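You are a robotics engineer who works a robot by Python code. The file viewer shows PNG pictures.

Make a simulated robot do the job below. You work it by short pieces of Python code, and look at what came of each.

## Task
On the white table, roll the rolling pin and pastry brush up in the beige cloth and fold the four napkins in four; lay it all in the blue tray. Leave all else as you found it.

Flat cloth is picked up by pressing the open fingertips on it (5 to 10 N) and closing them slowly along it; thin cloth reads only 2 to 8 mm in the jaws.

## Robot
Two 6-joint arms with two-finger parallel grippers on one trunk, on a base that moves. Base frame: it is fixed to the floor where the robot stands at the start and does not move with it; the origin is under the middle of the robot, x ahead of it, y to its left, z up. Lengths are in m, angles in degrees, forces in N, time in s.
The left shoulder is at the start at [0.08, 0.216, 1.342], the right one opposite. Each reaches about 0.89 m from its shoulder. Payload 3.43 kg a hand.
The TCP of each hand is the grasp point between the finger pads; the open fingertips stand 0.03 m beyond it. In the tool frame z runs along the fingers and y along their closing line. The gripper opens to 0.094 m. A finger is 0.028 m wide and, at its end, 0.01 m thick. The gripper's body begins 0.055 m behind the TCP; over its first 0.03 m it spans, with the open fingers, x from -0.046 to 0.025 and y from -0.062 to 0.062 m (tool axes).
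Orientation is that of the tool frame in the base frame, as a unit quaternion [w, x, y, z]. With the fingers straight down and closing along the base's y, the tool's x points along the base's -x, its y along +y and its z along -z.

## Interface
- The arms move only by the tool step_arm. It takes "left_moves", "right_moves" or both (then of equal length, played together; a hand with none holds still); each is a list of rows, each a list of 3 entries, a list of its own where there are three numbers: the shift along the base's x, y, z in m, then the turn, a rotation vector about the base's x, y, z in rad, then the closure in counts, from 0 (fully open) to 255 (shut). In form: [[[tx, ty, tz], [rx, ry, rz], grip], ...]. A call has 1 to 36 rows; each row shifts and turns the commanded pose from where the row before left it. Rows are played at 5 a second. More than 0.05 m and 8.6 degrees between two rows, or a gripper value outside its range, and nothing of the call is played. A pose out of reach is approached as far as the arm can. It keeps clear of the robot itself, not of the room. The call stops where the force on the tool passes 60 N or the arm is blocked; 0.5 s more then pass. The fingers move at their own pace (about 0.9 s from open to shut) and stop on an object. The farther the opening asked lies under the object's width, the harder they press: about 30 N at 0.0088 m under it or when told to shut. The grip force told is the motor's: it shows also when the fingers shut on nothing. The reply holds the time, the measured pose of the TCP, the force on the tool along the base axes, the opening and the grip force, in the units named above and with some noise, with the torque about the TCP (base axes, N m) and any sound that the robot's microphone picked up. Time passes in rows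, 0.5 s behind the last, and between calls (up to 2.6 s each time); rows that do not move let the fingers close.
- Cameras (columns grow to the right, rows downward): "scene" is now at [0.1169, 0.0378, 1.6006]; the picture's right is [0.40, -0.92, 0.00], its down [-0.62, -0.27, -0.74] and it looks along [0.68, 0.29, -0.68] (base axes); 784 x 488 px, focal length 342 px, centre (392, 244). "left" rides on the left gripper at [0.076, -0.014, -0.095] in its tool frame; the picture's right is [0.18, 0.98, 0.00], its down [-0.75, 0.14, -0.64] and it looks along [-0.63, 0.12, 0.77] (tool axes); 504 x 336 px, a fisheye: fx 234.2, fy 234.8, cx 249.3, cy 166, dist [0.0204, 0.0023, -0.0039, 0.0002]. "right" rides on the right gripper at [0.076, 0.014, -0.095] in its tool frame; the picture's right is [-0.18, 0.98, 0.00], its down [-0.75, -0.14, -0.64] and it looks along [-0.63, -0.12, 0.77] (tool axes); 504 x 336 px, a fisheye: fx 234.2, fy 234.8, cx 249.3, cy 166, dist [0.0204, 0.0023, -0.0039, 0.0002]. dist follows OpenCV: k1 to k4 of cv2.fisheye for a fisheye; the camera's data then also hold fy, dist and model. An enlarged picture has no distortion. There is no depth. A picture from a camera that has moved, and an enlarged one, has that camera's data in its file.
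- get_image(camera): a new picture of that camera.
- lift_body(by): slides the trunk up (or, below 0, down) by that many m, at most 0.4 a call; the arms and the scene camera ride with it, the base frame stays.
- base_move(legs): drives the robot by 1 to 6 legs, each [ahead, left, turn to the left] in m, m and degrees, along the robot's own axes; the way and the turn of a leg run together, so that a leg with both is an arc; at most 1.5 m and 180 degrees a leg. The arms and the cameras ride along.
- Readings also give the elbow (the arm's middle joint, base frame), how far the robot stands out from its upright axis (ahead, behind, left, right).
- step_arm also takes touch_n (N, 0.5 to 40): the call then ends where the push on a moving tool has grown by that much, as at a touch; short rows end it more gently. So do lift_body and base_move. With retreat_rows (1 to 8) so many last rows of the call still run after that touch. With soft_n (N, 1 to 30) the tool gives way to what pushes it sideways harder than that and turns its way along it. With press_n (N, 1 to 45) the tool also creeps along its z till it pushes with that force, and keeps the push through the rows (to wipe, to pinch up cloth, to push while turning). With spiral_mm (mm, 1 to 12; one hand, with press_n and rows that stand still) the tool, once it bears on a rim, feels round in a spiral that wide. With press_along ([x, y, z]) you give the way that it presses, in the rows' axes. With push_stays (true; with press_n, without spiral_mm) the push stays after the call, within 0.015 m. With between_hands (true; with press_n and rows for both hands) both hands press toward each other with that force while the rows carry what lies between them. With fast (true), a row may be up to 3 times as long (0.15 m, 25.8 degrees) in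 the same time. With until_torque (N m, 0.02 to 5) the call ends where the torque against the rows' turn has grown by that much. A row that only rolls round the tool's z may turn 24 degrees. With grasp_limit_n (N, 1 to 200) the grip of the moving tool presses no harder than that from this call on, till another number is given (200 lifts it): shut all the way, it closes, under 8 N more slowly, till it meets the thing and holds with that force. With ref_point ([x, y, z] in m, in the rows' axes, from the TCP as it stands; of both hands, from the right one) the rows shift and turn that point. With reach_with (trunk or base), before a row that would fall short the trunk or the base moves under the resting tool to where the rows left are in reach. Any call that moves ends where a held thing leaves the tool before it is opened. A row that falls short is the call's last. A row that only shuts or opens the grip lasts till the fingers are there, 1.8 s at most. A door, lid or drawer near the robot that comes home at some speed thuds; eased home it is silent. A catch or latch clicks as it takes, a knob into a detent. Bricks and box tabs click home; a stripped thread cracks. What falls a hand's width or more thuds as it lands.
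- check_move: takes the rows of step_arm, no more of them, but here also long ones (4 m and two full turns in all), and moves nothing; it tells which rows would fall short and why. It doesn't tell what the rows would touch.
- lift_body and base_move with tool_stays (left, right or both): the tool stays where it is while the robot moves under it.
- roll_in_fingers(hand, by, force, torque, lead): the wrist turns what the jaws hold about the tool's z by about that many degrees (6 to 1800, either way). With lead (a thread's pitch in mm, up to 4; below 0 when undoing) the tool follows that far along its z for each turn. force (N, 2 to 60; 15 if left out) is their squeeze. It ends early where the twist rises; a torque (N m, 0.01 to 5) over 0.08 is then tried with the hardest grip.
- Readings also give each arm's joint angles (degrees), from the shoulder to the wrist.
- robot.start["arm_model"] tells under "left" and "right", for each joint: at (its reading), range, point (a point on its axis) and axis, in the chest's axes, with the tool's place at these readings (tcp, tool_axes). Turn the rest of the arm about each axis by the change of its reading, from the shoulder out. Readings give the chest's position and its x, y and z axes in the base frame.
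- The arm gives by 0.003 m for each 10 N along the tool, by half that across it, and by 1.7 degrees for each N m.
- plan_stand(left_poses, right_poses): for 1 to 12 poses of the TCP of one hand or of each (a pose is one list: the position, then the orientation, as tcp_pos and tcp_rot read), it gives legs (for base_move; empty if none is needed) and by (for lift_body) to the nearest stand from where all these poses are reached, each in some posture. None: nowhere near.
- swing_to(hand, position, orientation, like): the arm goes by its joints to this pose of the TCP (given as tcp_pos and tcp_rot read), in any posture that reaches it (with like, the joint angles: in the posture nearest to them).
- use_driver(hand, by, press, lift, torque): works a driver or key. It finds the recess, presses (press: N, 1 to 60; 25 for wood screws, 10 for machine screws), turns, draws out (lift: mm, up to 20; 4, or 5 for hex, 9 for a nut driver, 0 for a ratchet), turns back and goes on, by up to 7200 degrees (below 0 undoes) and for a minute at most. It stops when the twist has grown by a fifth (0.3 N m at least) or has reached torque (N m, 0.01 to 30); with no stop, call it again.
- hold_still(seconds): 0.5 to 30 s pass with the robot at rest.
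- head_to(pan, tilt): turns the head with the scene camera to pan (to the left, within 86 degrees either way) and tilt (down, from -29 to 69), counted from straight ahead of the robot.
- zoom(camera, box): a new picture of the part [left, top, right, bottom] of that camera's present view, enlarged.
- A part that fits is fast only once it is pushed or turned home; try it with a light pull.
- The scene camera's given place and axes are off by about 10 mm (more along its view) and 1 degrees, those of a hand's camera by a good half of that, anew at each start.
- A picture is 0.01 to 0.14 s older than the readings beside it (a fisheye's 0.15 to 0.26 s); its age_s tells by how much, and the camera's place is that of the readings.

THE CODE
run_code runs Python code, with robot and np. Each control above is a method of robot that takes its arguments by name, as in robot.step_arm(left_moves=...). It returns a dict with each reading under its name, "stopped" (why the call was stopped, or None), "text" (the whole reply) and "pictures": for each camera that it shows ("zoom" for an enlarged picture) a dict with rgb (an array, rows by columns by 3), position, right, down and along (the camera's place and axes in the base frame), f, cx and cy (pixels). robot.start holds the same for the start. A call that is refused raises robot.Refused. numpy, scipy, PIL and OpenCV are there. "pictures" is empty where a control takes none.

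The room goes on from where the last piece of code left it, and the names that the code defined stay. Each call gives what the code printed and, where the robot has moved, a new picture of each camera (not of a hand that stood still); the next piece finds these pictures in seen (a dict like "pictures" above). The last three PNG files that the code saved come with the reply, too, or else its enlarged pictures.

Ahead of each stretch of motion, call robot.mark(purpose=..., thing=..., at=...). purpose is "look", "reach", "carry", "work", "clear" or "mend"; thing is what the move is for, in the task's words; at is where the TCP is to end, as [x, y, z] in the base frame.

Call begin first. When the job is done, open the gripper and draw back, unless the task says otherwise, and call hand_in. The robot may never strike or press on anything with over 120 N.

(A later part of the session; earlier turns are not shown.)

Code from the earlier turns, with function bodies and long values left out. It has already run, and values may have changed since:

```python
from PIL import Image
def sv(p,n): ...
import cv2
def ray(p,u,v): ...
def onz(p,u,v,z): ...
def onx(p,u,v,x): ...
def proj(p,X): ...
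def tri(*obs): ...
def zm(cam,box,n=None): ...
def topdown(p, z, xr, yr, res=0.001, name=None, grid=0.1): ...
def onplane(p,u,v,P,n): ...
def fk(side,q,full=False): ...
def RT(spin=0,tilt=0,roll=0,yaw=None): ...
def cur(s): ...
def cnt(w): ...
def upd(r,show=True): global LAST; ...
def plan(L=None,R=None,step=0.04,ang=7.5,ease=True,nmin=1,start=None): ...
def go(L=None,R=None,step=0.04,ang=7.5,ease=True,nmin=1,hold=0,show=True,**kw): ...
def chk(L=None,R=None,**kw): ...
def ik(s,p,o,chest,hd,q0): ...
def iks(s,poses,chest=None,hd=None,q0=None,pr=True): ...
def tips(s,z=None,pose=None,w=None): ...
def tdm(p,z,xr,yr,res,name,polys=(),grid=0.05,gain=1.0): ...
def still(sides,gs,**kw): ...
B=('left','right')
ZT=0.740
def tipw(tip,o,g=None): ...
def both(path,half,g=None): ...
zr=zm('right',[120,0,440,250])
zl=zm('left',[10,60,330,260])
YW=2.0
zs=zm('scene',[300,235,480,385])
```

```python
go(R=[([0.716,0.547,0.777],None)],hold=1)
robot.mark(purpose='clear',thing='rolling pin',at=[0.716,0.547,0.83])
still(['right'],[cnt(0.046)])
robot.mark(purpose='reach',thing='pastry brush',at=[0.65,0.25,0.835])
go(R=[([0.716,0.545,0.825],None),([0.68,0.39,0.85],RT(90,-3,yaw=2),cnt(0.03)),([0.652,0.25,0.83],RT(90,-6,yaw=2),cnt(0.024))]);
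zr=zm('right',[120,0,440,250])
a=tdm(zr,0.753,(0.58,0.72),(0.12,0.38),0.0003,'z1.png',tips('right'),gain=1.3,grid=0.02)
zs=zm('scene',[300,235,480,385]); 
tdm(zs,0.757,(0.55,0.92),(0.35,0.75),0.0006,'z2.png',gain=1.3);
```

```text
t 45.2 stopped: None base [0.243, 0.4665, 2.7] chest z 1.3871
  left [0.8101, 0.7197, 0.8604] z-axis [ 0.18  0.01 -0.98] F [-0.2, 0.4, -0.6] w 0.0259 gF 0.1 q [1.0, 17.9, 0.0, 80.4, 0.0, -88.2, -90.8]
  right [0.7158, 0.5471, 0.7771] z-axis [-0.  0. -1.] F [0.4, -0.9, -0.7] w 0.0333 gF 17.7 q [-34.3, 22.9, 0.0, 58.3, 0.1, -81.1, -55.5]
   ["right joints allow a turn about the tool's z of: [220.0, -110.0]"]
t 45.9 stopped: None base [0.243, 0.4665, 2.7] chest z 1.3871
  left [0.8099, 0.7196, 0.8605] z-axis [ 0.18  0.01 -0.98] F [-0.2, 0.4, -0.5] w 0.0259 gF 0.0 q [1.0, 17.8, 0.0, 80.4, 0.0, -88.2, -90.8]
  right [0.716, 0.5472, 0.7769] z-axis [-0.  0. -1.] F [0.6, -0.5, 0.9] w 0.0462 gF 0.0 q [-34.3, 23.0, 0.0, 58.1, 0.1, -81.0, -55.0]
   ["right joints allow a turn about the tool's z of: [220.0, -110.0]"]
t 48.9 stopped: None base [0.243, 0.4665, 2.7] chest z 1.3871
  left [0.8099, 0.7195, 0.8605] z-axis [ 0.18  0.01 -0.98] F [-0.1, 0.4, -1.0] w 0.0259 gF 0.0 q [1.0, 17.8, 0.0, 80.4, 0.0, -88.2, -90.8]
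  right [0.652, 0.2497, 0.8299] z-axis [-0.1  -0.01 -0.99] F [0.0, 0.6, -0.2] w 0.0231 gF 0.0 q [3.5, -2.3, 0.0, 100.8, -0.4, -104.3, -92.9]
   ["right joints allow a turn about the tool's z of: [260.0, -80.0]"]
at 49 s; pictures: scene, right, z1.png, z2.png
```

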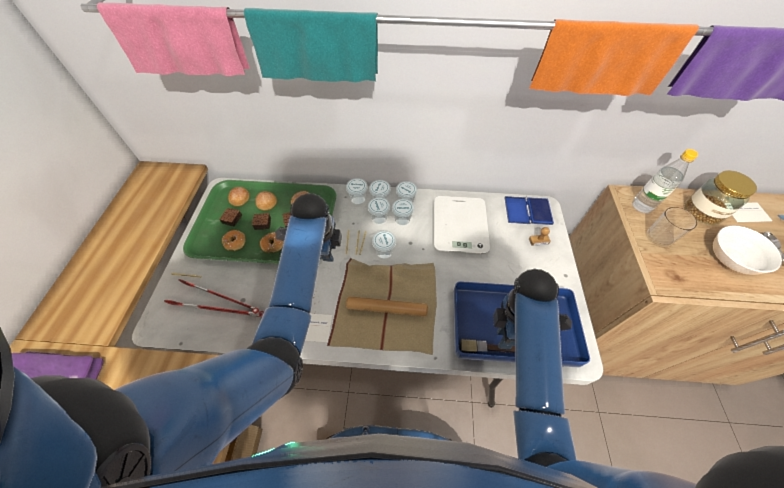

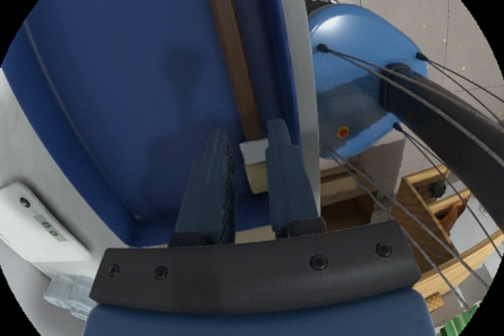

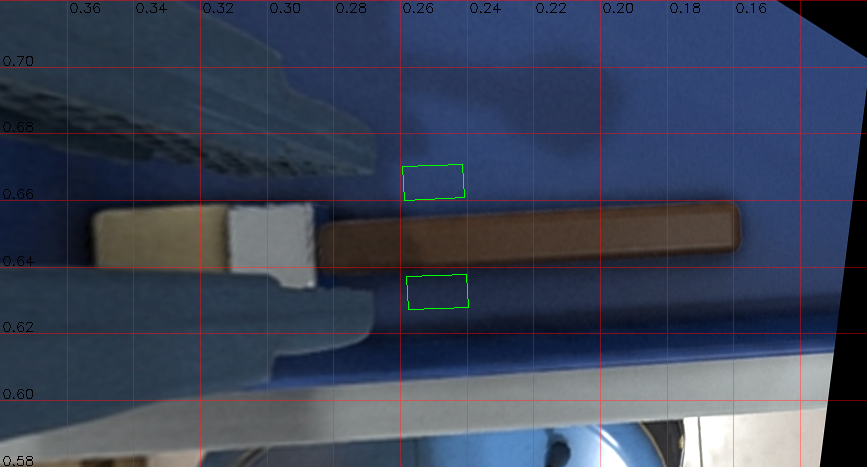

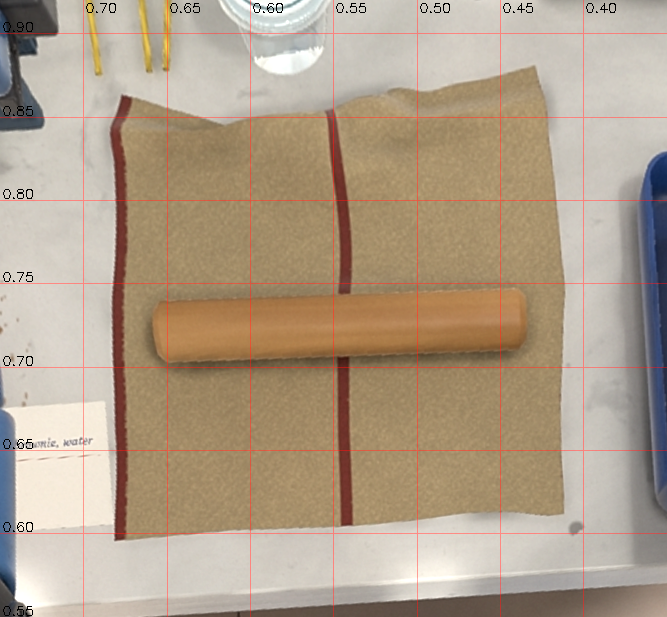

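```python
robot.mark(purpose='reach',thing='pastry brush',at=[0.65,0.25,0.777])
o=RT(90,-6,yaw=2.7)
go(R=[tipw([0.6495,0.25,0.775],o),tipw([0.647,0.25,0.7465],o)],step=0.02,hold=1,touch_n=8)
still(['right'],[255],grasp_limit_n=15)
```

```text
t 51.5 stopped: None base [0.243, 0.4665, 2.7] chest z 1.3871
  left [0.8099, 0.7196, 0.8606] z-axis [ 0.18  0.01 -0.98] F [-0.2, 0.4, -1.1] w 0.0259 gF 0.1 q [1.0, 17.9, 0.0, 80.4, 0.0, -88.2, -90.8]
  right [0.6498, 0.2503, 0.7765] z-axis [-0.1  -0.01 -0.99] F [0.4, -1.2, 1.6] w 0.0231 gF 0.1 q [3.4, -2.2, 0.0, 91.1, -0.5, -94.7, -93.2]
   ["right joints allow a turn about the tool's z of: [260.0, -70.0]"]
t 52.7 stopped: None base [0.243, 0.4665, 2.7] chest z 1.3871
  left [0.8099, 0.7196, 0.8606] z-axis [ 0.18  0.01 -0.98] F [-0.1, 0.3, -0.9] w 0.0259 gF 0.1 q [1.0, 17.8, 0.0, 80.4, 0.0, -88.2, -90.8]
  right [0.6499, 0.2502, 0.7771] z-axis [-0.11 -0.01 -0.99] F [0.0, -0.1, 1.8] w 0.015 gF 13.7 q [3.4, -1.9, 0.0, 90.8, -0.5, -95.2, -93.2]
   ["right joints allow a turn about the tool's z of: [260.0, -70.0]"]
at 53 s; pictures: scene, right
```

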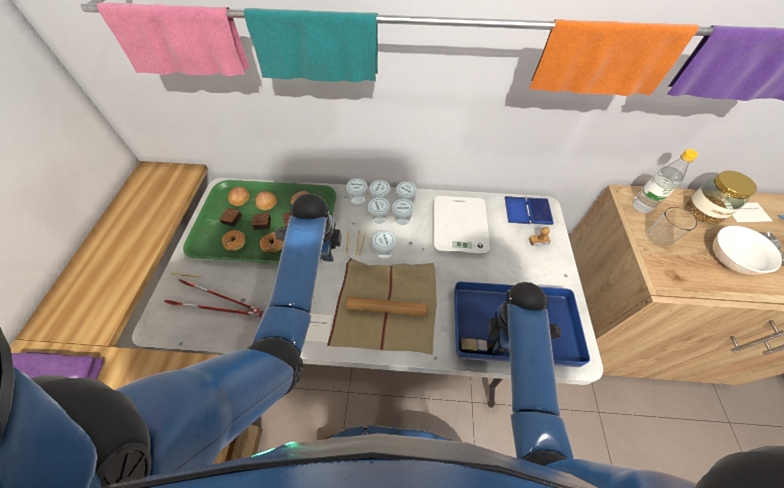

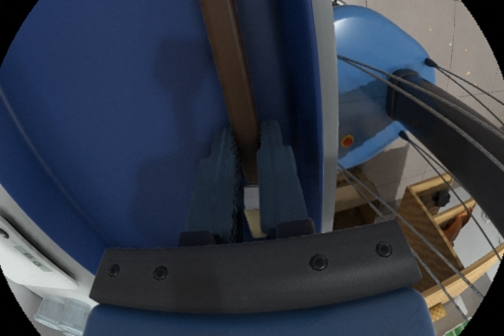

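```python
o=RT(90,-6,yaw=2.7); o2=RT(90,-6,yaw=2.0)
R=[tipw([0.657,0.252,0.81],o),tipw([0.71,0.39,0.825],o2),tipw([0.756,0.535,0.795],o2),tipw([0.754,0.544,0.7455],o2)]
a=iks('right',R)
robot.mark(purpose='carry',thing='pastry brush',at=list(R[-1][0]))
if max(x[1] for x in a)<0.02:
    go(R=R,step=0.035,hold=1)
    zr=zm('right',[120,0,440,250],'z1.png')
```

```text
right [0.66  0.252 0.84 ] [   3.   -1.  101.   -0. -106.  -93.] ok
  right [0.713 0.39  0.855] [ -16.   11.   89.    2. -106.  -73.] ok
  right [0.759 0.535 0.825] [-29.  31.  53.   3. -90. -60.] ok
  right [0.757 0.544 0.775] [-30.  37.  34.   3. -76. -60.] ok
t 55.9 stopped: None base [0.243, 0.4665, 2.7] chest z 1.3871
  left [0.8098, 0.7195, 0.8606] z-axis [ 0.18  0.01 -0.98] F [0.2, 0.1, -1.0] w 0.0259 gF 0.0 q [1.0, 17.8, 0.0, 80.4, 0.0, -88.2, -90.8]
  right [0.7575, 0.544, 0.7747] z-axis [-0.1  -0.   -0.99] F [1.6, -1.5, -0.7] w 0.015 gF 13.7 q [-30.0, 36.5, 0.0, 34.3, 3.3, -75.8, -60.3]
   ["right joints allow a turn about the tool's z of: [230.0, -110.0]"]
at 56 s; pictures: scene, right, z1.png
```

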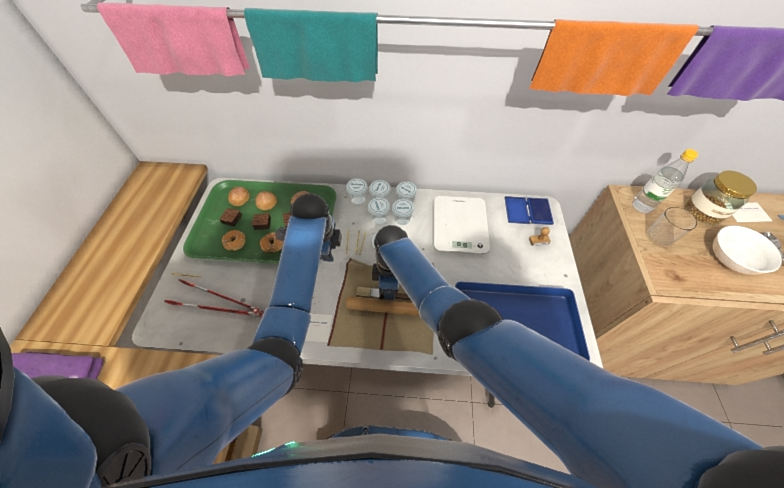

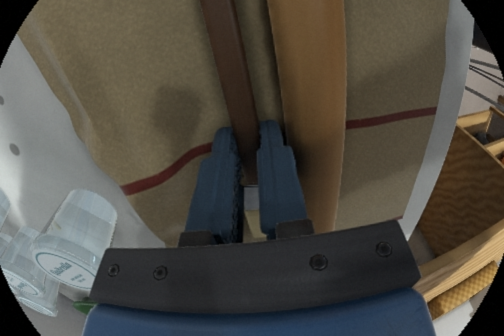

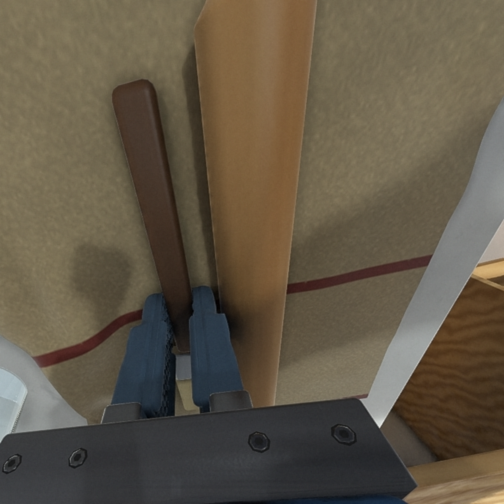

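```python
robot.mark(purpose='clear',thing='pastry brush',at=[0.762,0.544,0.825])
still(['right'],[cnt(0.021)],grasp_limit_n=200)
robot.mark(purpose='reach',thing='far edge of the beige cloth',at=[0.858,0.455,0.805])
g=cnt(0.028)
pl,ol=cur('left')
go(L=[(pl+[0.003,-0.005,0],None),([0.838,0.648,0.865],RT(-90,0,yaw=0),g)],R=[([0.763,0.544,0.825],None),([0.858,0.455,0.865],RT(90,0,yaw=6),g)],show=False)
upd(robot.lift_body(by=-0.06))
zl=zm('left',[100,10,420,250],'z2.png'); zr=zm('right',[120,10,440,250],'z3.png')
a=tdm(zl,0.743,(0.70,0.92),(0.50,0.74),0.0004,'z1.png',tips('left'),gain=1.4)
b=tdm(zr,0.743,(0.70,0.92),(0.38,0.62),0.0004,'z1.png',tips('right'),gain=1.4)
Image.fromarray(np.hstack([a,b])).save('z1.png')
```

```text
t 56.7 stopped: None base [0.243, 0.4665, 2.7] chest z 1.3871
  left [0.81, 0.7196, 0.8605] z-axis [ 0.18  0.01 -0.98] F [0.1, 0.1, -1.3] w 0.0259 gF 0.1 q [1.0, 17.9, 0.0, 80.4, 0.0, -88.2, -90.8]
  right [0.7578, 0.544, 0.7743] z-axis [-0.1  -0.   -0.99] F [2.0, -1.3, -0.6] w 0.0213 gF 0.1 q [-30.0, 36.7, 0.0, 33.9, 3.3, -75.7, -60.3]
   ["right joints allow a turn about the tool's z of: [230.0, -110.0]"]
t 60.5 stopped: None base [0.243, 0.4665, 2.7] chest z 1.3273
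  left [0.8384, 0.648, 0.805] z-axis [ 0. -0. -1.] F [-0.4, 1.4, -0.1] w 0.0259 gF 0.1 q [-6.9, 29.6, 0.0, 63.4, 0.1, -92.9, -86.0]
  right [0.8572, 0.4548, 0.8054] z-axis [ 0.  0. -1.] F [0.5, -1.4, -0.8] w 0.0273 gF 0.1 q [-17.9, 36.8, 0.0, 51.0, 0.0, -87.7, -75.3]
at 61 s; pictures: scene, right, left, z2.png, z3.png, z1.png
```

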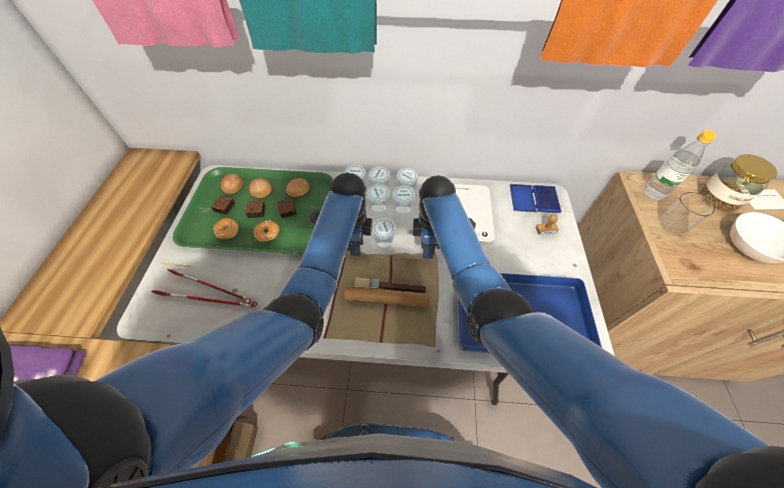

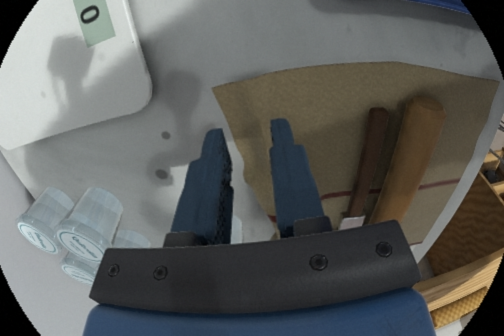

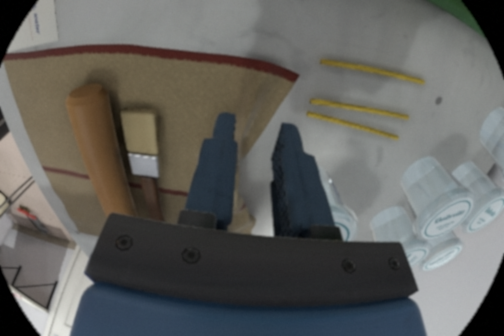

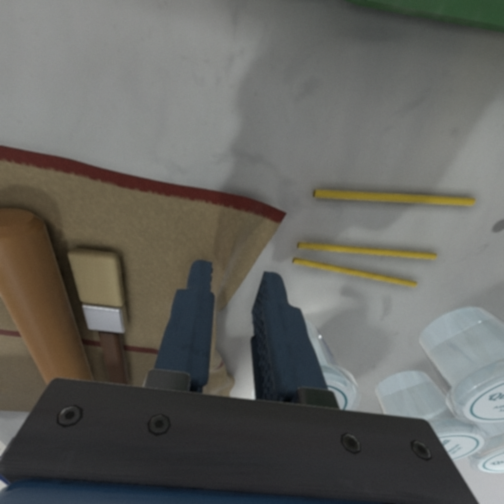

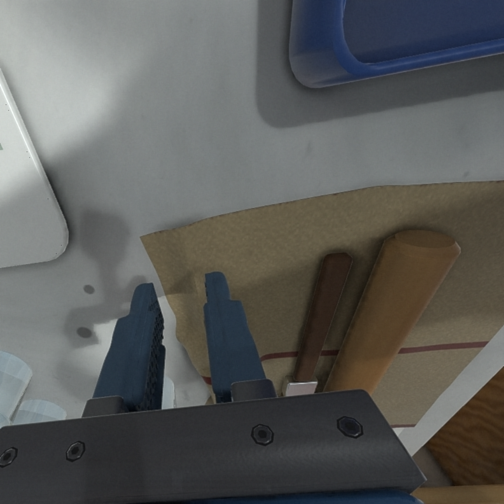

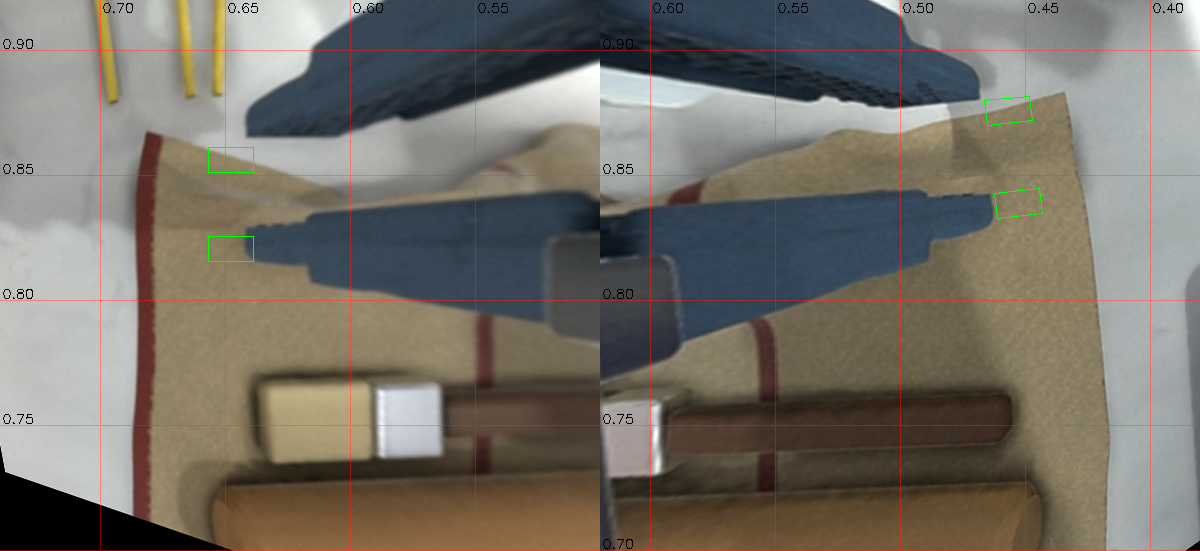

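```python
g=cnt(0.031)
go(L=[([0.8455,0.648,0.7735],RT(-90,0,yaw=-6),g)],R=[([0.864,0.455,0.7735],RT(90,0,yaw=8),g)],step=0.015,show=False)
still(B,[g]*5,press_n=6)
still(B,list(np.linspace(g,255,6)[1:].round()),press_n=6)
zl=zm('left',[150,40,370,230],'z1.png'); zr=zm('right',[140,40,360,230],'z2.png')
```

```text
t 63.9 stopped: None base [0.243, 0.4665, 2.7] chest z 1.3274
  left [0.8449, 0.6479, 0.7704] z-axis [ 0.  0. -1.] F [-1.2, 0.5, 7.5] w 0.0308 gF 0.1 q [-6.9, 32.3, 0.0, 52.3, 0.0, -84.8, -92.0]
  right [0.8641, 0.4554, 0.7705] z-axis [ 0. -0. -1.] F [0.7, -2.2, 7.9] w 0.0304 gF 0.3 q [-17.8, 41.9, 0.0, 35.1, -0.1, -77.0, -77.2]
   ["left joints allow a turn about the tool's z of: [80.0, -260.0]", "right joints allow a turn about the tool's z of: [250.0, -90.0]"]
t 71.3 stopped: None base [0.243, 0.4665, 2.7] chest z 1.3274
  left [0.8452, 0.6473, 0.7707] z-axis [ 0. -0. -1.] F [-0.7, -0.7, 5.6] w 0.0018 gF 28.6 q [-6.9, 32.5, 0.0, 52.2, 0.1, -84.6, -92.0]
  right [0.8642, 0.4557, 0.7705] z-axis [ 0.01  0.   -1.  ] F [0.4, 1.6, 6.5] w 0.0018 gF 7.1 q [-17.7, 41.6, 0.0, 35.6, 0.0, -76.9, -77.2]
   ["left joints allow a turn about the tool's z of: [80.0, -260.0]", "right joints allow a turn about the tool's z of: [250.0, -90.0]"]
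at 71 s; pictures: scene, right, left, z1.png, z2.png
```

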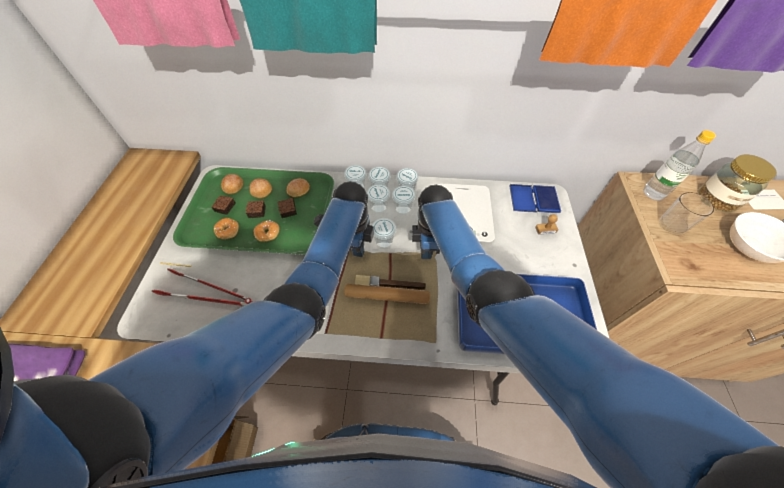

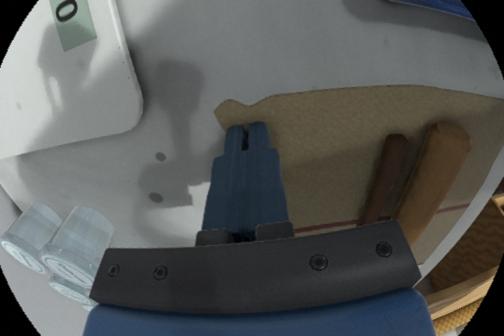

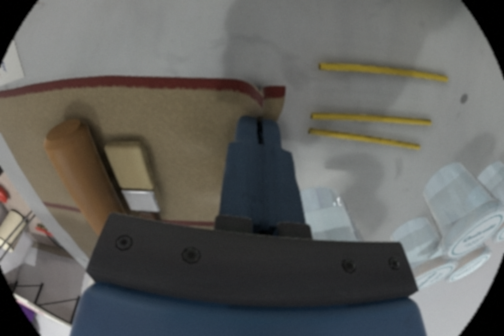

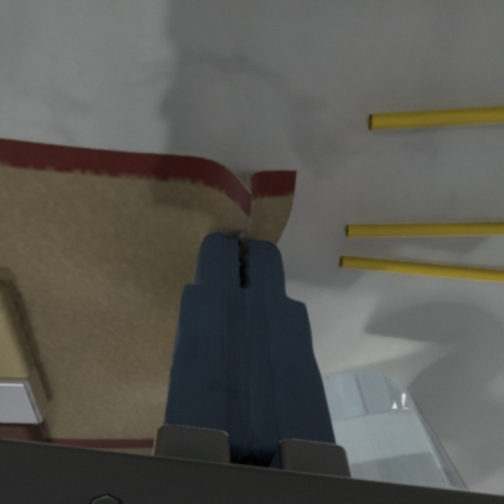

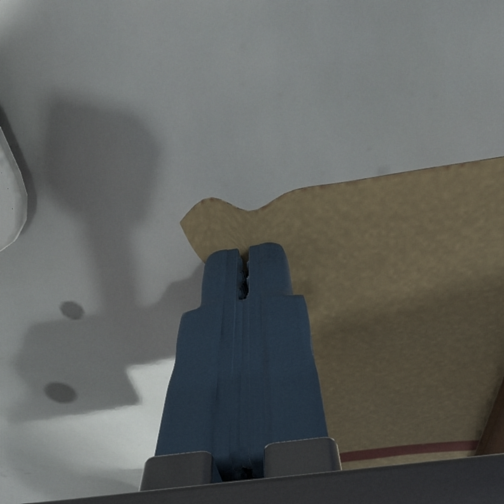

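```python
def pinx(y): return 0.716-(y-0.548)*np.tan(np.radians(2))
def sect(y,u,h): 
    return np.array([pinx(y)+u*np.cos(np.radians(2)),y+u*np.sin(np.radians(2)),ZT+h])
tl=[0,4,12,25,35]; yl=[-5,-3,0,2,2]; yr=[7,5,3,2,2]
L=[tipw(sect(0.642,u,h),RT(-90,t,yaw=w)) for (u,h),t,w in zip([(0.1137,0.047),(0.075,0.076),(0.030,0.0755),(-0.005,0.056),(-0.022,0.036)],tl,yl)]
R=[tipw(sect(0.451,u,h),RT(90,t,yaw=w)) for (u,h),t,w in zip([(0.124,0.055),(0.080,0.0886),(0.0265,0.088),(-0.014,0.061),(-0.031,0.034)],tl,yr)]
a=iks('left',L);b=iks('right',R)
robot.mark(purpose='work',thing='beige cloth: fold its edge over the rolling pin and brush',at=list(L[-1][0]))
go(L,R,step=0.018,ang=5)
zl=zm('left',[100,10,420,250],'z2.png'); zr=zm('right',[120,10,440,250],'z3.png'); zs=zm('scene',[300,235,480,385],'z1.png')
```

```text
left [0.826 0.646 0.817] [ -7.  28.  69.   0. -96. -91.] ok
  left [0.786 0.645 0.846] [  -8.   19.   88.   -0. -102.  -88.] ok
  left [0.736 0.643 0.845] [ -9.   6. 104.  -1. -98. -84.] ok
  left [0.695 0.641 0.823] [-12.  -8. 113.  -5. -80. -79.] ok
  left [0.674 0.641 0.801] [-14. -16. 113.  -8. -62. -75.] ok
  right [0.843 0.455 0.825] [-19.  34.  59.  -0. -93. -76.] ok
  right [0.797 0.454 0.859] [ -21.   24.   82.   -1. -102.  -72.] ok
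  right [0.74  0.452 0.857] [ -25.   11.  100.   -5. -100.  -67.] ok
  right [0.693 0.45  0.828] [-32.  -2. 108. -13. -84. -59.] ok
  right [0.671 0.449 0.799] [-37. -10. 107. -22. -70. -49.] ok
t 75.0 stopped: None base [0.243, 0.4665, 2.7] chest z 1.3274
  left [0.6726, 0.6409, 0.7973] z-axis [ 0.57  0.02 -0.82] F [0.9, -0.4, -0.2] w 0.0018 gF 28.7 q [-14.2, -16.7, 0.0, 112.6, -8.7, -62.0, -75.0]
  right [0.6707, 0.4487, 0.7951] z-axis [ 0.57  0.02 -0.82] F [-0.8, -2.1, -0.1] w 0.0018 gF 7.3 q [-37.3, -10.0, 0.0, 106.6, -21.8, -69.7, -49.4]
   ["left joints allow a turn about the tool's z of: [90.0, -240.0]", "right joints allow a turn about the tool's z of: [220.0, -120.0]"]
at 75 s; pictures: scene, right, left, z2.png, z3.png, z1.png
```

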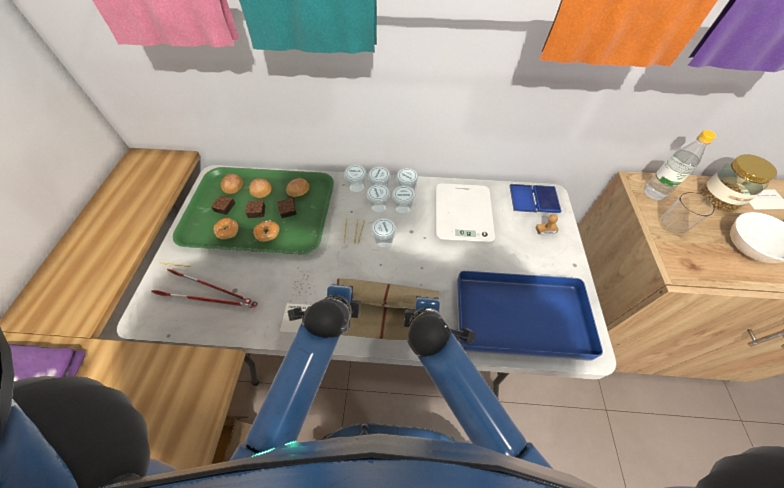

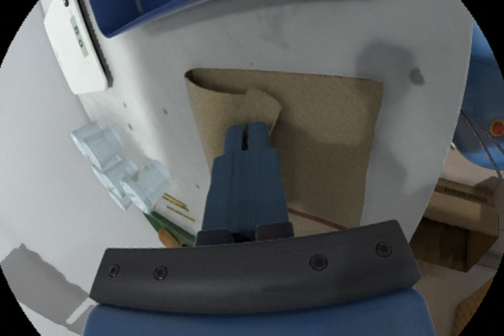

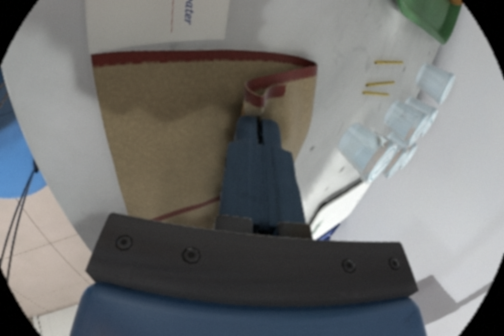

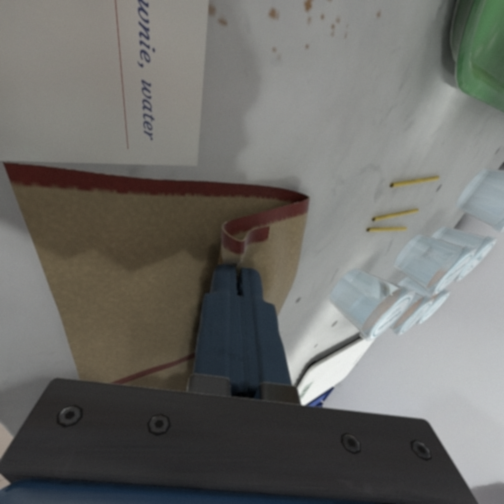

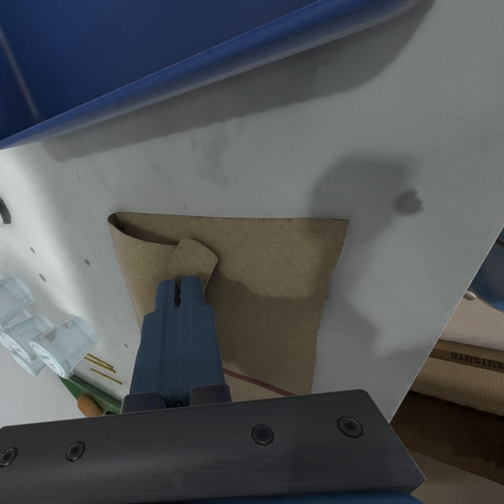

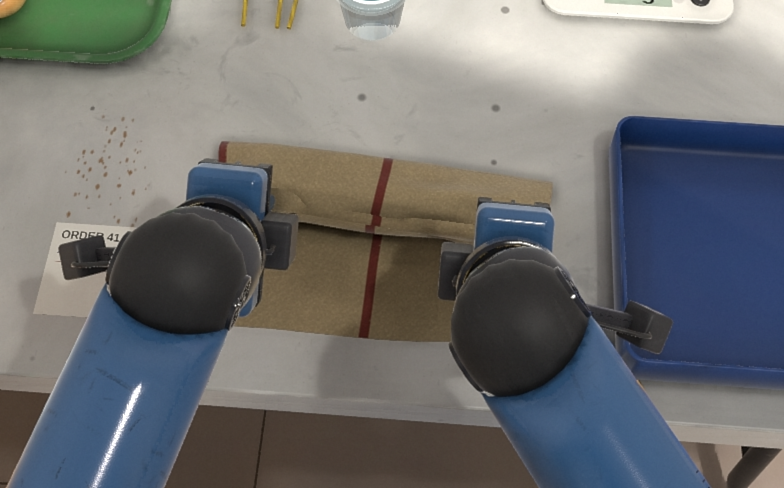

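```python
for uv in [(222,142),(387,158),(551,183)]: print(onz(zs,*uv,0.75))
print(onz(zs,375,235,0.77),onz(zs,364,337,0.74))
robot.mark(purpose='clear',thing='edge of the beige cloth',at=[0.665,0.62,0.83])
g=cnt(0.016)
still(B,[g],grasp_limit_n=200)
L=[tipw(sect(0.642,u,h),RT(-90,t,yaw=2),gg) for u,h,t,gg in [(-0.04,0.034,35,g),(-0.052,0.05,33,cnt(0.03)),(-0.035,0.075,25,cnt(0.05))]]
R=[tipw(sect(0.451,u,h),RT(90,t,yaw=2),gg) for u,h,t,gg in [(-0.048,0.032,35,g),(-0.058,0.05,33,cnt(0.03)),(-0.035,0.075,25,cnt(0.05))]]
go(L,R,step=0.015,ang=5)
zl=zm('left',[100,10,420,250],'z2.png'); zr=zm('right',[120,10,440,250],'z3.png'); zs=zm('scene',[310,250,460,360],'z1.png')
```

```text
[0.763  0.6846 0.75  ]
[0.7673 0.5471 0.75  ]
[0.7632 0.4124 0.75  ]
[0.6902 0.545  0.77  ] [0.6203 0.5433 0.74  ]
t 75.9 stopped: None base [0.243, 0.4665, 2.7] chest z 1.3274
  left [0.6729, 0.641, 0.7978] z-axis [ 0.57  0.02 -0.82] F [1.8, 0.3, -0.1] w 0.0157 gF 0.0 q [-14.1, -16.6, 0.0, 112.6, -8.7, -62.1, -75.0]
  right [0.6709, 0.4487, 0.7949] z-axis [ 0.57  0.02 -0.82] F [-0.7, -2.3, -0.5] w 0.0157 gF 0.1 q [-37.3, -9.9, 0.0, 106.6, -21.8, -69.6, -49.4]
   ["left joints allow a turn about the tool's z of: [90.0, -240.0]", "right joints allow a turn about the tool's z of: [220.0, -120.0]"]
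t 78.0 stopped: None base [0.2431, 0.4665, 2.7] chest z 1.3274
  left [0.6651, 0.6405, 0.8422] z-axis [ 0.42  0.01 -0.91] F [-1.3, 0.5, -2.6] w 0.0504 gF 0.1 q [-12.9, -12.0, 0.0, 120.0, -5.0, -83.6, -78.5]
  right [0.6719, 0.4489, 0.8425] z-axis [ 0.42  0.01 -0.91] F [0.8, -2.1, 0.2] w 0.0497 gF 0.0 q [-34.0, -5.0, 0.0, 113.4, -14.1, -87.4, -57.0]
   ["left joints allow a turn about the tool's z of: [90.0, -250.0]", "right joints allow a turn about the tool's z of: [230.0, -110.0]"]
at 78 s; pictures: scene, right, left, z2.png, z3.png, z1.png
```

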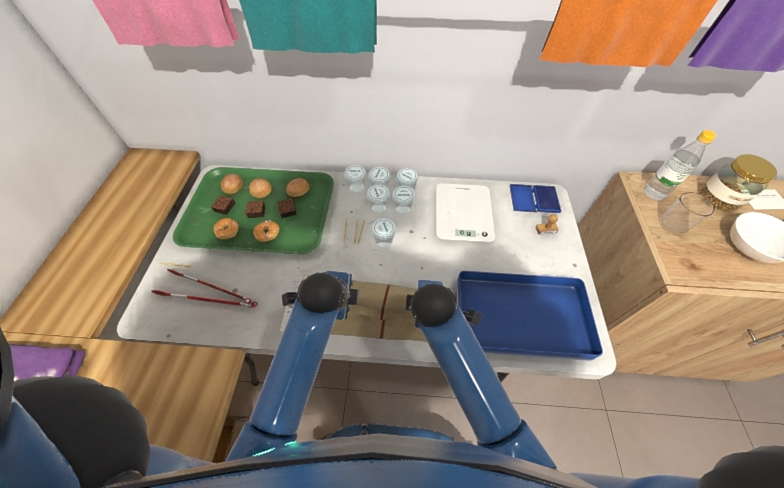

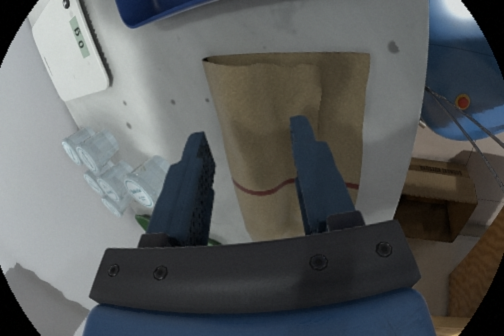

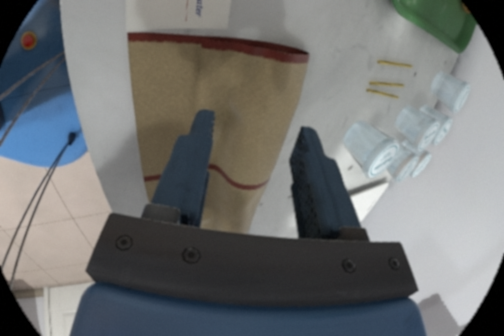

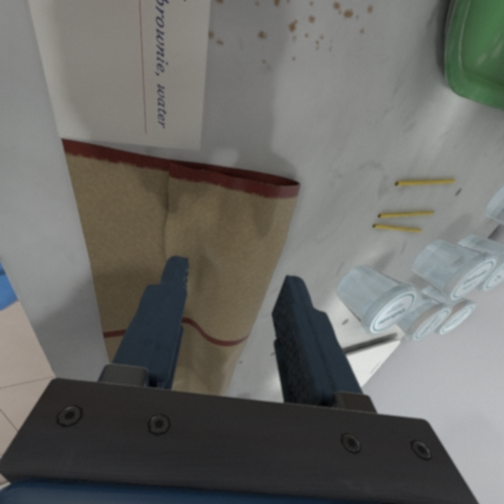

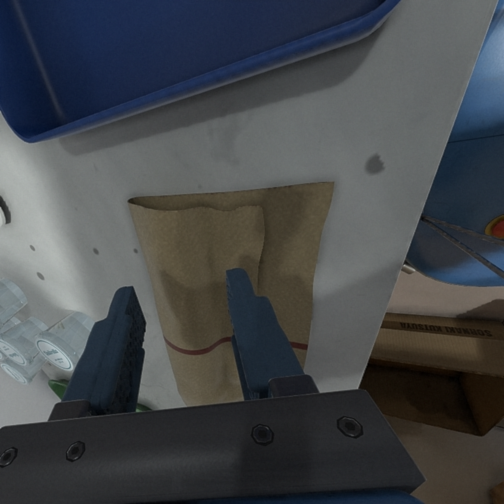

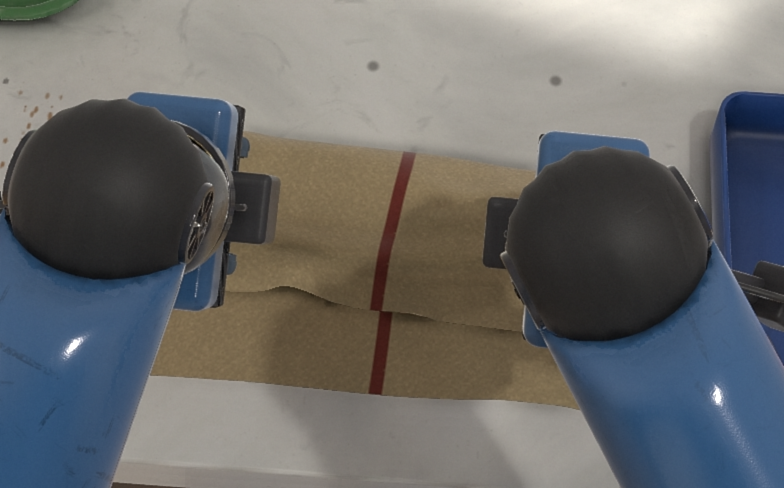

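```python
def side(p,y,xr=(0.57,0.80),hr=(-0.01,0.07),res=0.0003,gain=1.5):
    xs=np.arange(xr[0],xr[1],res); hs=np.arange(hr[1],hr[0],-res)
    HH,XX=np.meshgrid(hs,xs,indexing='ij')
    uv=proj(p,np.stack([XX.ravel(),np.full(XX.size,y),ZT+HH.ravel()],1)).reshape(XX.shape+(2,)).astype(np.float32)
    im=cv2.remap(np.ascontiguousarray(p['rgb']),uv[...,0]-0.5,uv[...,1]-0.5,cv2.INTER_CUBIC)
    im=np.clip(im*gain,0,255).astype(np.uint8); ov=im.copy()
    for x in np.arange(np.ceil(xr[0]/0.02-1e-6)*0.02,xr[1],0.02):
        c=int(round((x-xr[0])/res)); cv2.line(ov,(c,0),(c,im.shape[0]),(0,0,255),1)
        for t in (im,ov): cv2.putText(t,'%.2f'%x,(c+2,12),0,0.45,(0,0,0),1)
    for h in np.arange(0,hr[1],0.02):
        r_=int(round((hr[1]-h)/res)); cv2.line(ov,(0,r_),(im.shape[1],r_),(0,0,255),1)
        for t in (im,ov): cv2.putText(t,'%.2f'%h,(2,r_-2),0,0.45,(0,0,0),1)
    return cv2.addWeighted(im,0.65,ov,0.35,0)
zl=zm('left',[120,110,340,240]); zr=zm('right',[180,110,400,240])
Image.fromarray(np.vstack([side(zl,0.547),side(zr,0.547)])).save('z1.png')
zl2=zm('left',[100,10,330,130]); zr2=zm('right',[170,20,400,140])
a=tdm(zl2,0.745,(0.58,0.80),(0.58,0.72),0.0004,'z2.png',gain=1.4,grid=0.02)
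b=tdm(zr2,0.745,(0.58,0.80),(0.38,0.52),0.0004,'z2.png',gain=1.4,grid=0.02)
Image.fromarray(np.hstack([a,b])).save('z2.png')
```

```text
at 78 s; pictures: z1.png, z2.png
```

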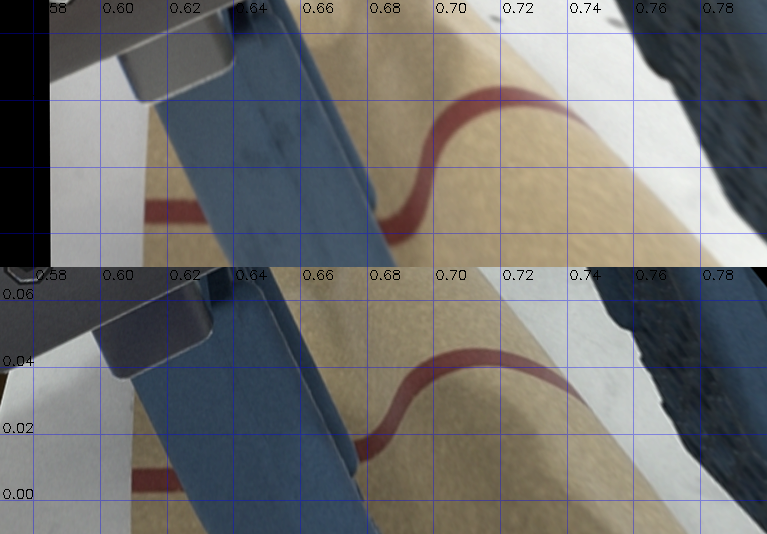

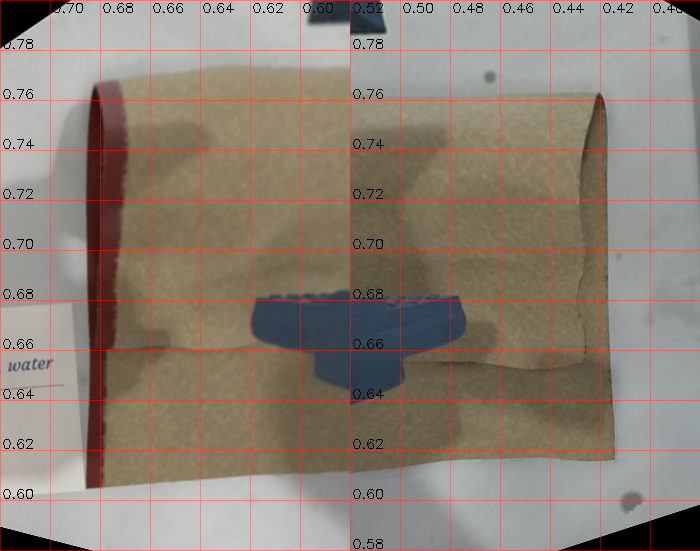

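```python
PX=0.714
def pinx(y): return PX-(y-0.548)*np.tan(np.radians(2))
YL,YR=0.617,0.479
g=cnt(0.012)
L=[tipw(sect(YL,-0.02,0.06),RT(-90,6,yaw=2),g),tipw(sect(YL,-0.015,0.040),RT(-90,0,yaw=2),g)]
R=[tipw(sect(YR,-0.02,0.06),RT(90,6,yaw=2),g),tipw(sect(YR,-0.015,0.040),RT(90,0,yaw=2),g)]
a=iks('left',L);b=iks('right',R)
out,_=plan(L,R,step=0.02); print(robot.check_move(**out)['text'])
```

```text
left [0.688 0.616 0.83 ] [ -14.    2.  106.   -1. -103.  -77.] ok
  left [0.697 0.616 0.81 ] [ -13.    6.   98.    0. -104.  -78.] ok
  right [0.693 0.478 0.83 ] [ -30.    9.   98.   -3. -102.  -60.] ok
  right [0.701 0.478 0.81 ] [ -28.   13.   90.    0. -103.  -61.] ok
every row is in reach
at 78 s; pictures: scene
```

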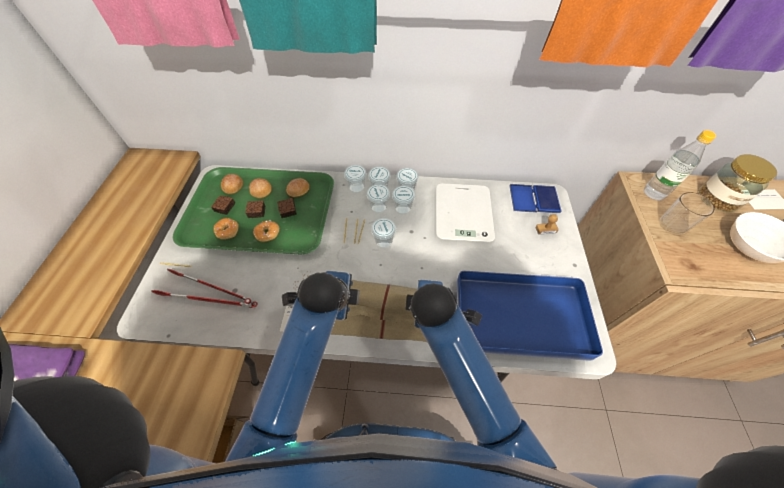

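```python
L=[tipw(sect(YL,-0.018,0.06),RT(-90,6,yaw=2),g),tipw(sect(YL,-0.013,0.040),RT(-90,0,yaw=2),g)]
R=[tipw(sect(YR,-0.018,0.06),RT(90,6,yaw=2),g),tipw(sect(YR,-0.013,0.040),RT(90,0,yaw=2),g)]
robot.mark(purpose='work',thing='rolling pin under the beige cloth: draw the flap snug',at=list(L[-1][0]))
go(L,R,step=0.02,show=False)
still(B,[g]*6,press_n=5)
zs=zm('scene',[310,250,460,360],'z1.png')
```

```text
t 80.9 stopped: None base [0.243, 0.4665, 2.7] chest z 1.3275
  left [0.6987, 0.6161, 0.8044] z-axis [ 0.  0. -1.] F [-1.0, 0.2, 5.2] w 0.0123 gF 0.1 q [-13.0, 6.5, 0.0, 96.9, 0.0, -103.2, -77.9]
  right [0.7031, 0.4794, 0.8043] z-axis [ 0.  0. -1.] F [0.6, -0.8, 5.0] w 0.0123 gF 0.5 q [-28.2, 12.8, 0.0, 88.6, -0.1, -101.4, -60.9]
   ["left joints allow a turn about the tool's z of: [90.0, -250.0]", "right joints allow a turn about the tool's z of: [230.0, -110.0]"]
at 81 s; pictures: scene, right, left, z1.png
```

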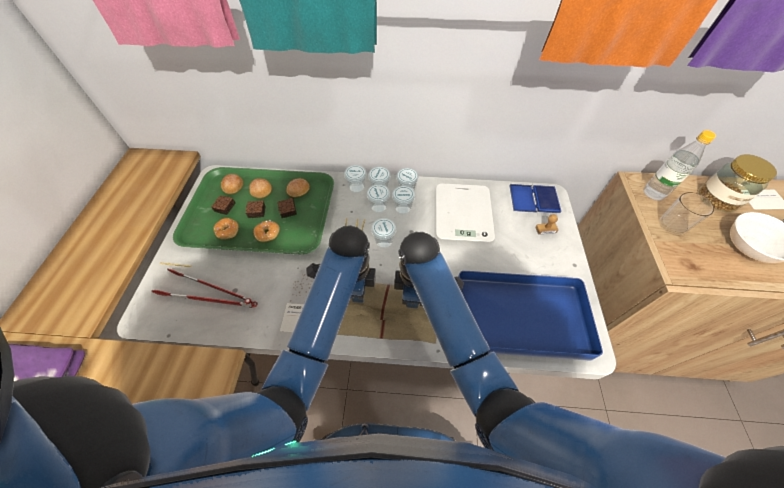

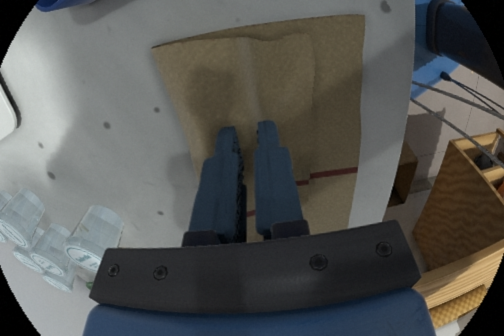

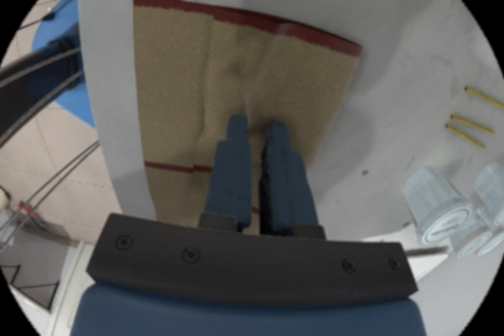

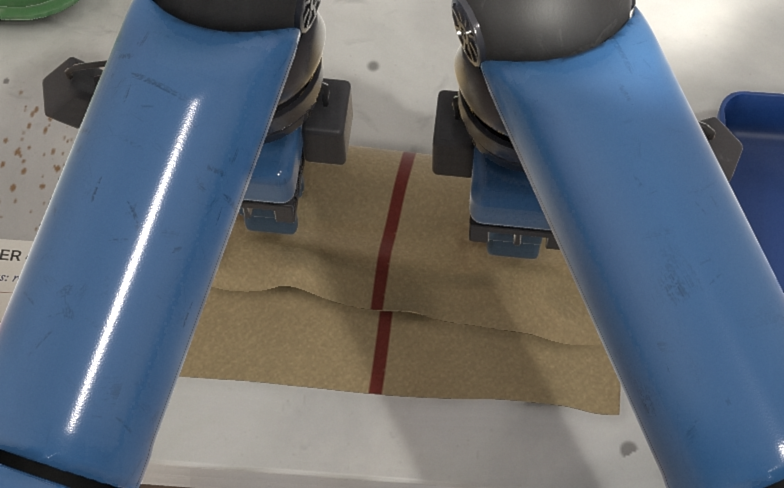

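```python
E2=np.array([np.cos(np.radians(2)),np.sin(np.radians(2)),0])
pl,_=cur('left');pr_,_=cur('right')
go(L=[(pl+0.054*E2,None)],R=[(pr_+0.056*E2,None)],step=0.005,press_n=5)
zs=zm('scene',[310,250,460,360],'z1.png')
zl=zm('left',[100,10,420,250],'z2.png'); zr=zm('right',[120,10,440,250],'z3.png')
```

```text
t 83.9 stopped: None base [0.2431, 0.4665, 2.7] chest z 1.3273
  left [0.7525, 0.6189, 0.8044] z-axis [ 0.  0. -1.] F [-2.1, -0.8, 7.0] w 0.0123 gF 0.4 q [-11.4, 15.0, 0.0, 85.6, 0.0, -100.6, -79.5]
  right [0.7588, 0.4817, 0.8043] z-axis [-0. -0. -1.] F [-0.4, -0.3, 3.5] w 0.0119 gF 0.1 q [-25.0, 21.3, 0.0, 76.4, 0.1, -97.9, -64.1]
   ["left joints allow a turn about the tool's z of: [90.0, -250.0]", "right joints allow a turn about the tool's z of: [230.0, -100.0]"]
at 84 s; pictures: scene, right, left, z1.png, z2.png, z3.png
```

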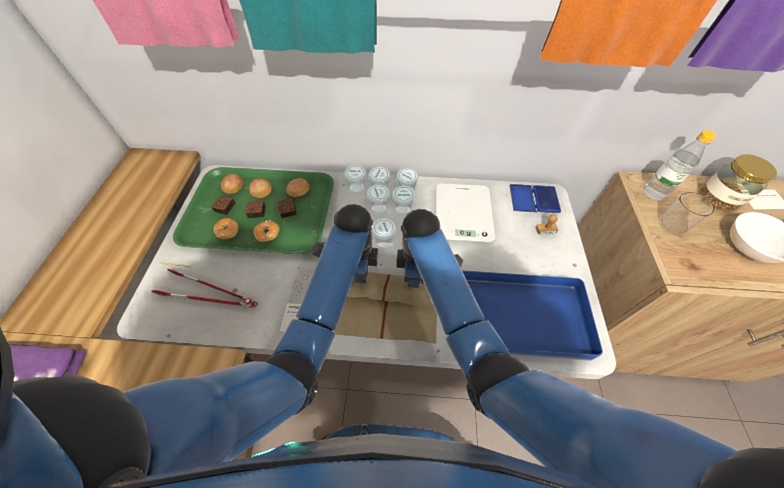

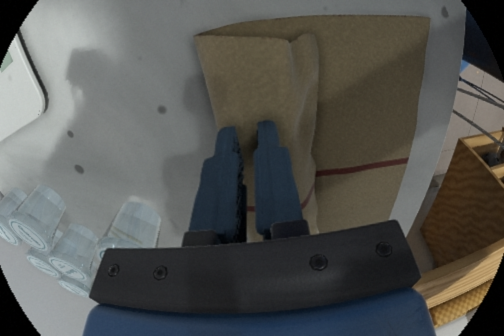

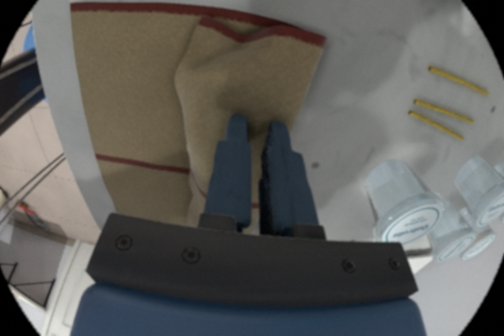

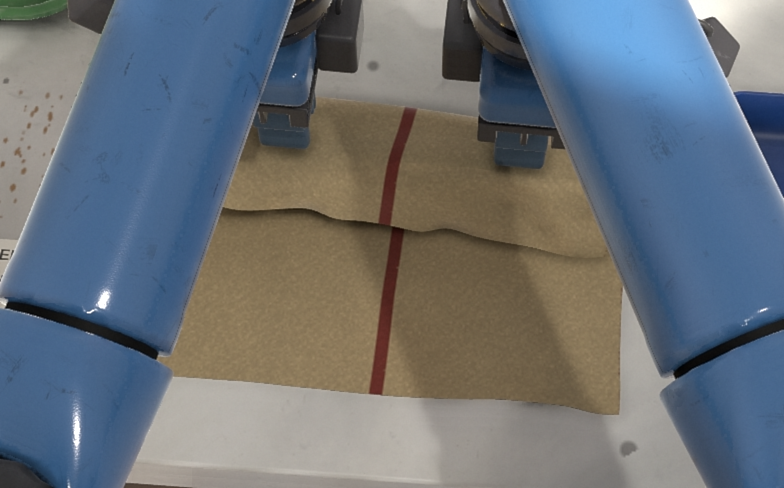

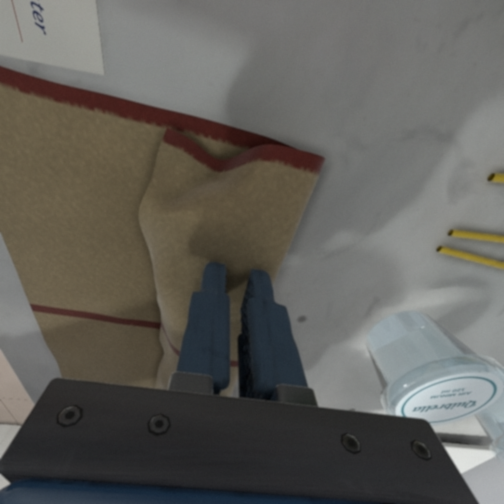

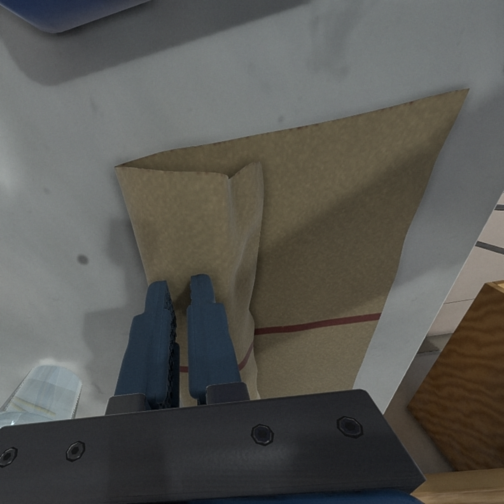

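```python
zl=zm('left',[130,110,350,240]); zr=zm('right',[180,110,400,240])
Image.fromarray(np.vstack([side(zl,0.547,xr=(0.6,0.83)),side(zr,0.547,xr=(0.6,0.83))])).save('z1.png')
tdm(zs,0.748,(0.58,0.84),(0.38,0.72),0.0004,'z3.png',gain=1.2,grid=0.02)
zl2=zm('left',[130,0,370,200]); zr2=zm('right',[150,10,390,210])
a=tdm(zl2,0.748,(0.66,0.82),(0.54,0.72),0.0003,'z2.png',tips('left'),gain=1.4,grid=0.02)
b=tdm(zr2,0.748,(0.66,0.82),(0.38,0.56),0.0003,'z2.png',tips('right'),gain=1.4,grid=0.02)
Image.fromarray(np.hstack([a,b])).save('z2.png')
```

```text
at 84 s; pictures: z1.png, z3.png, z2.png
```

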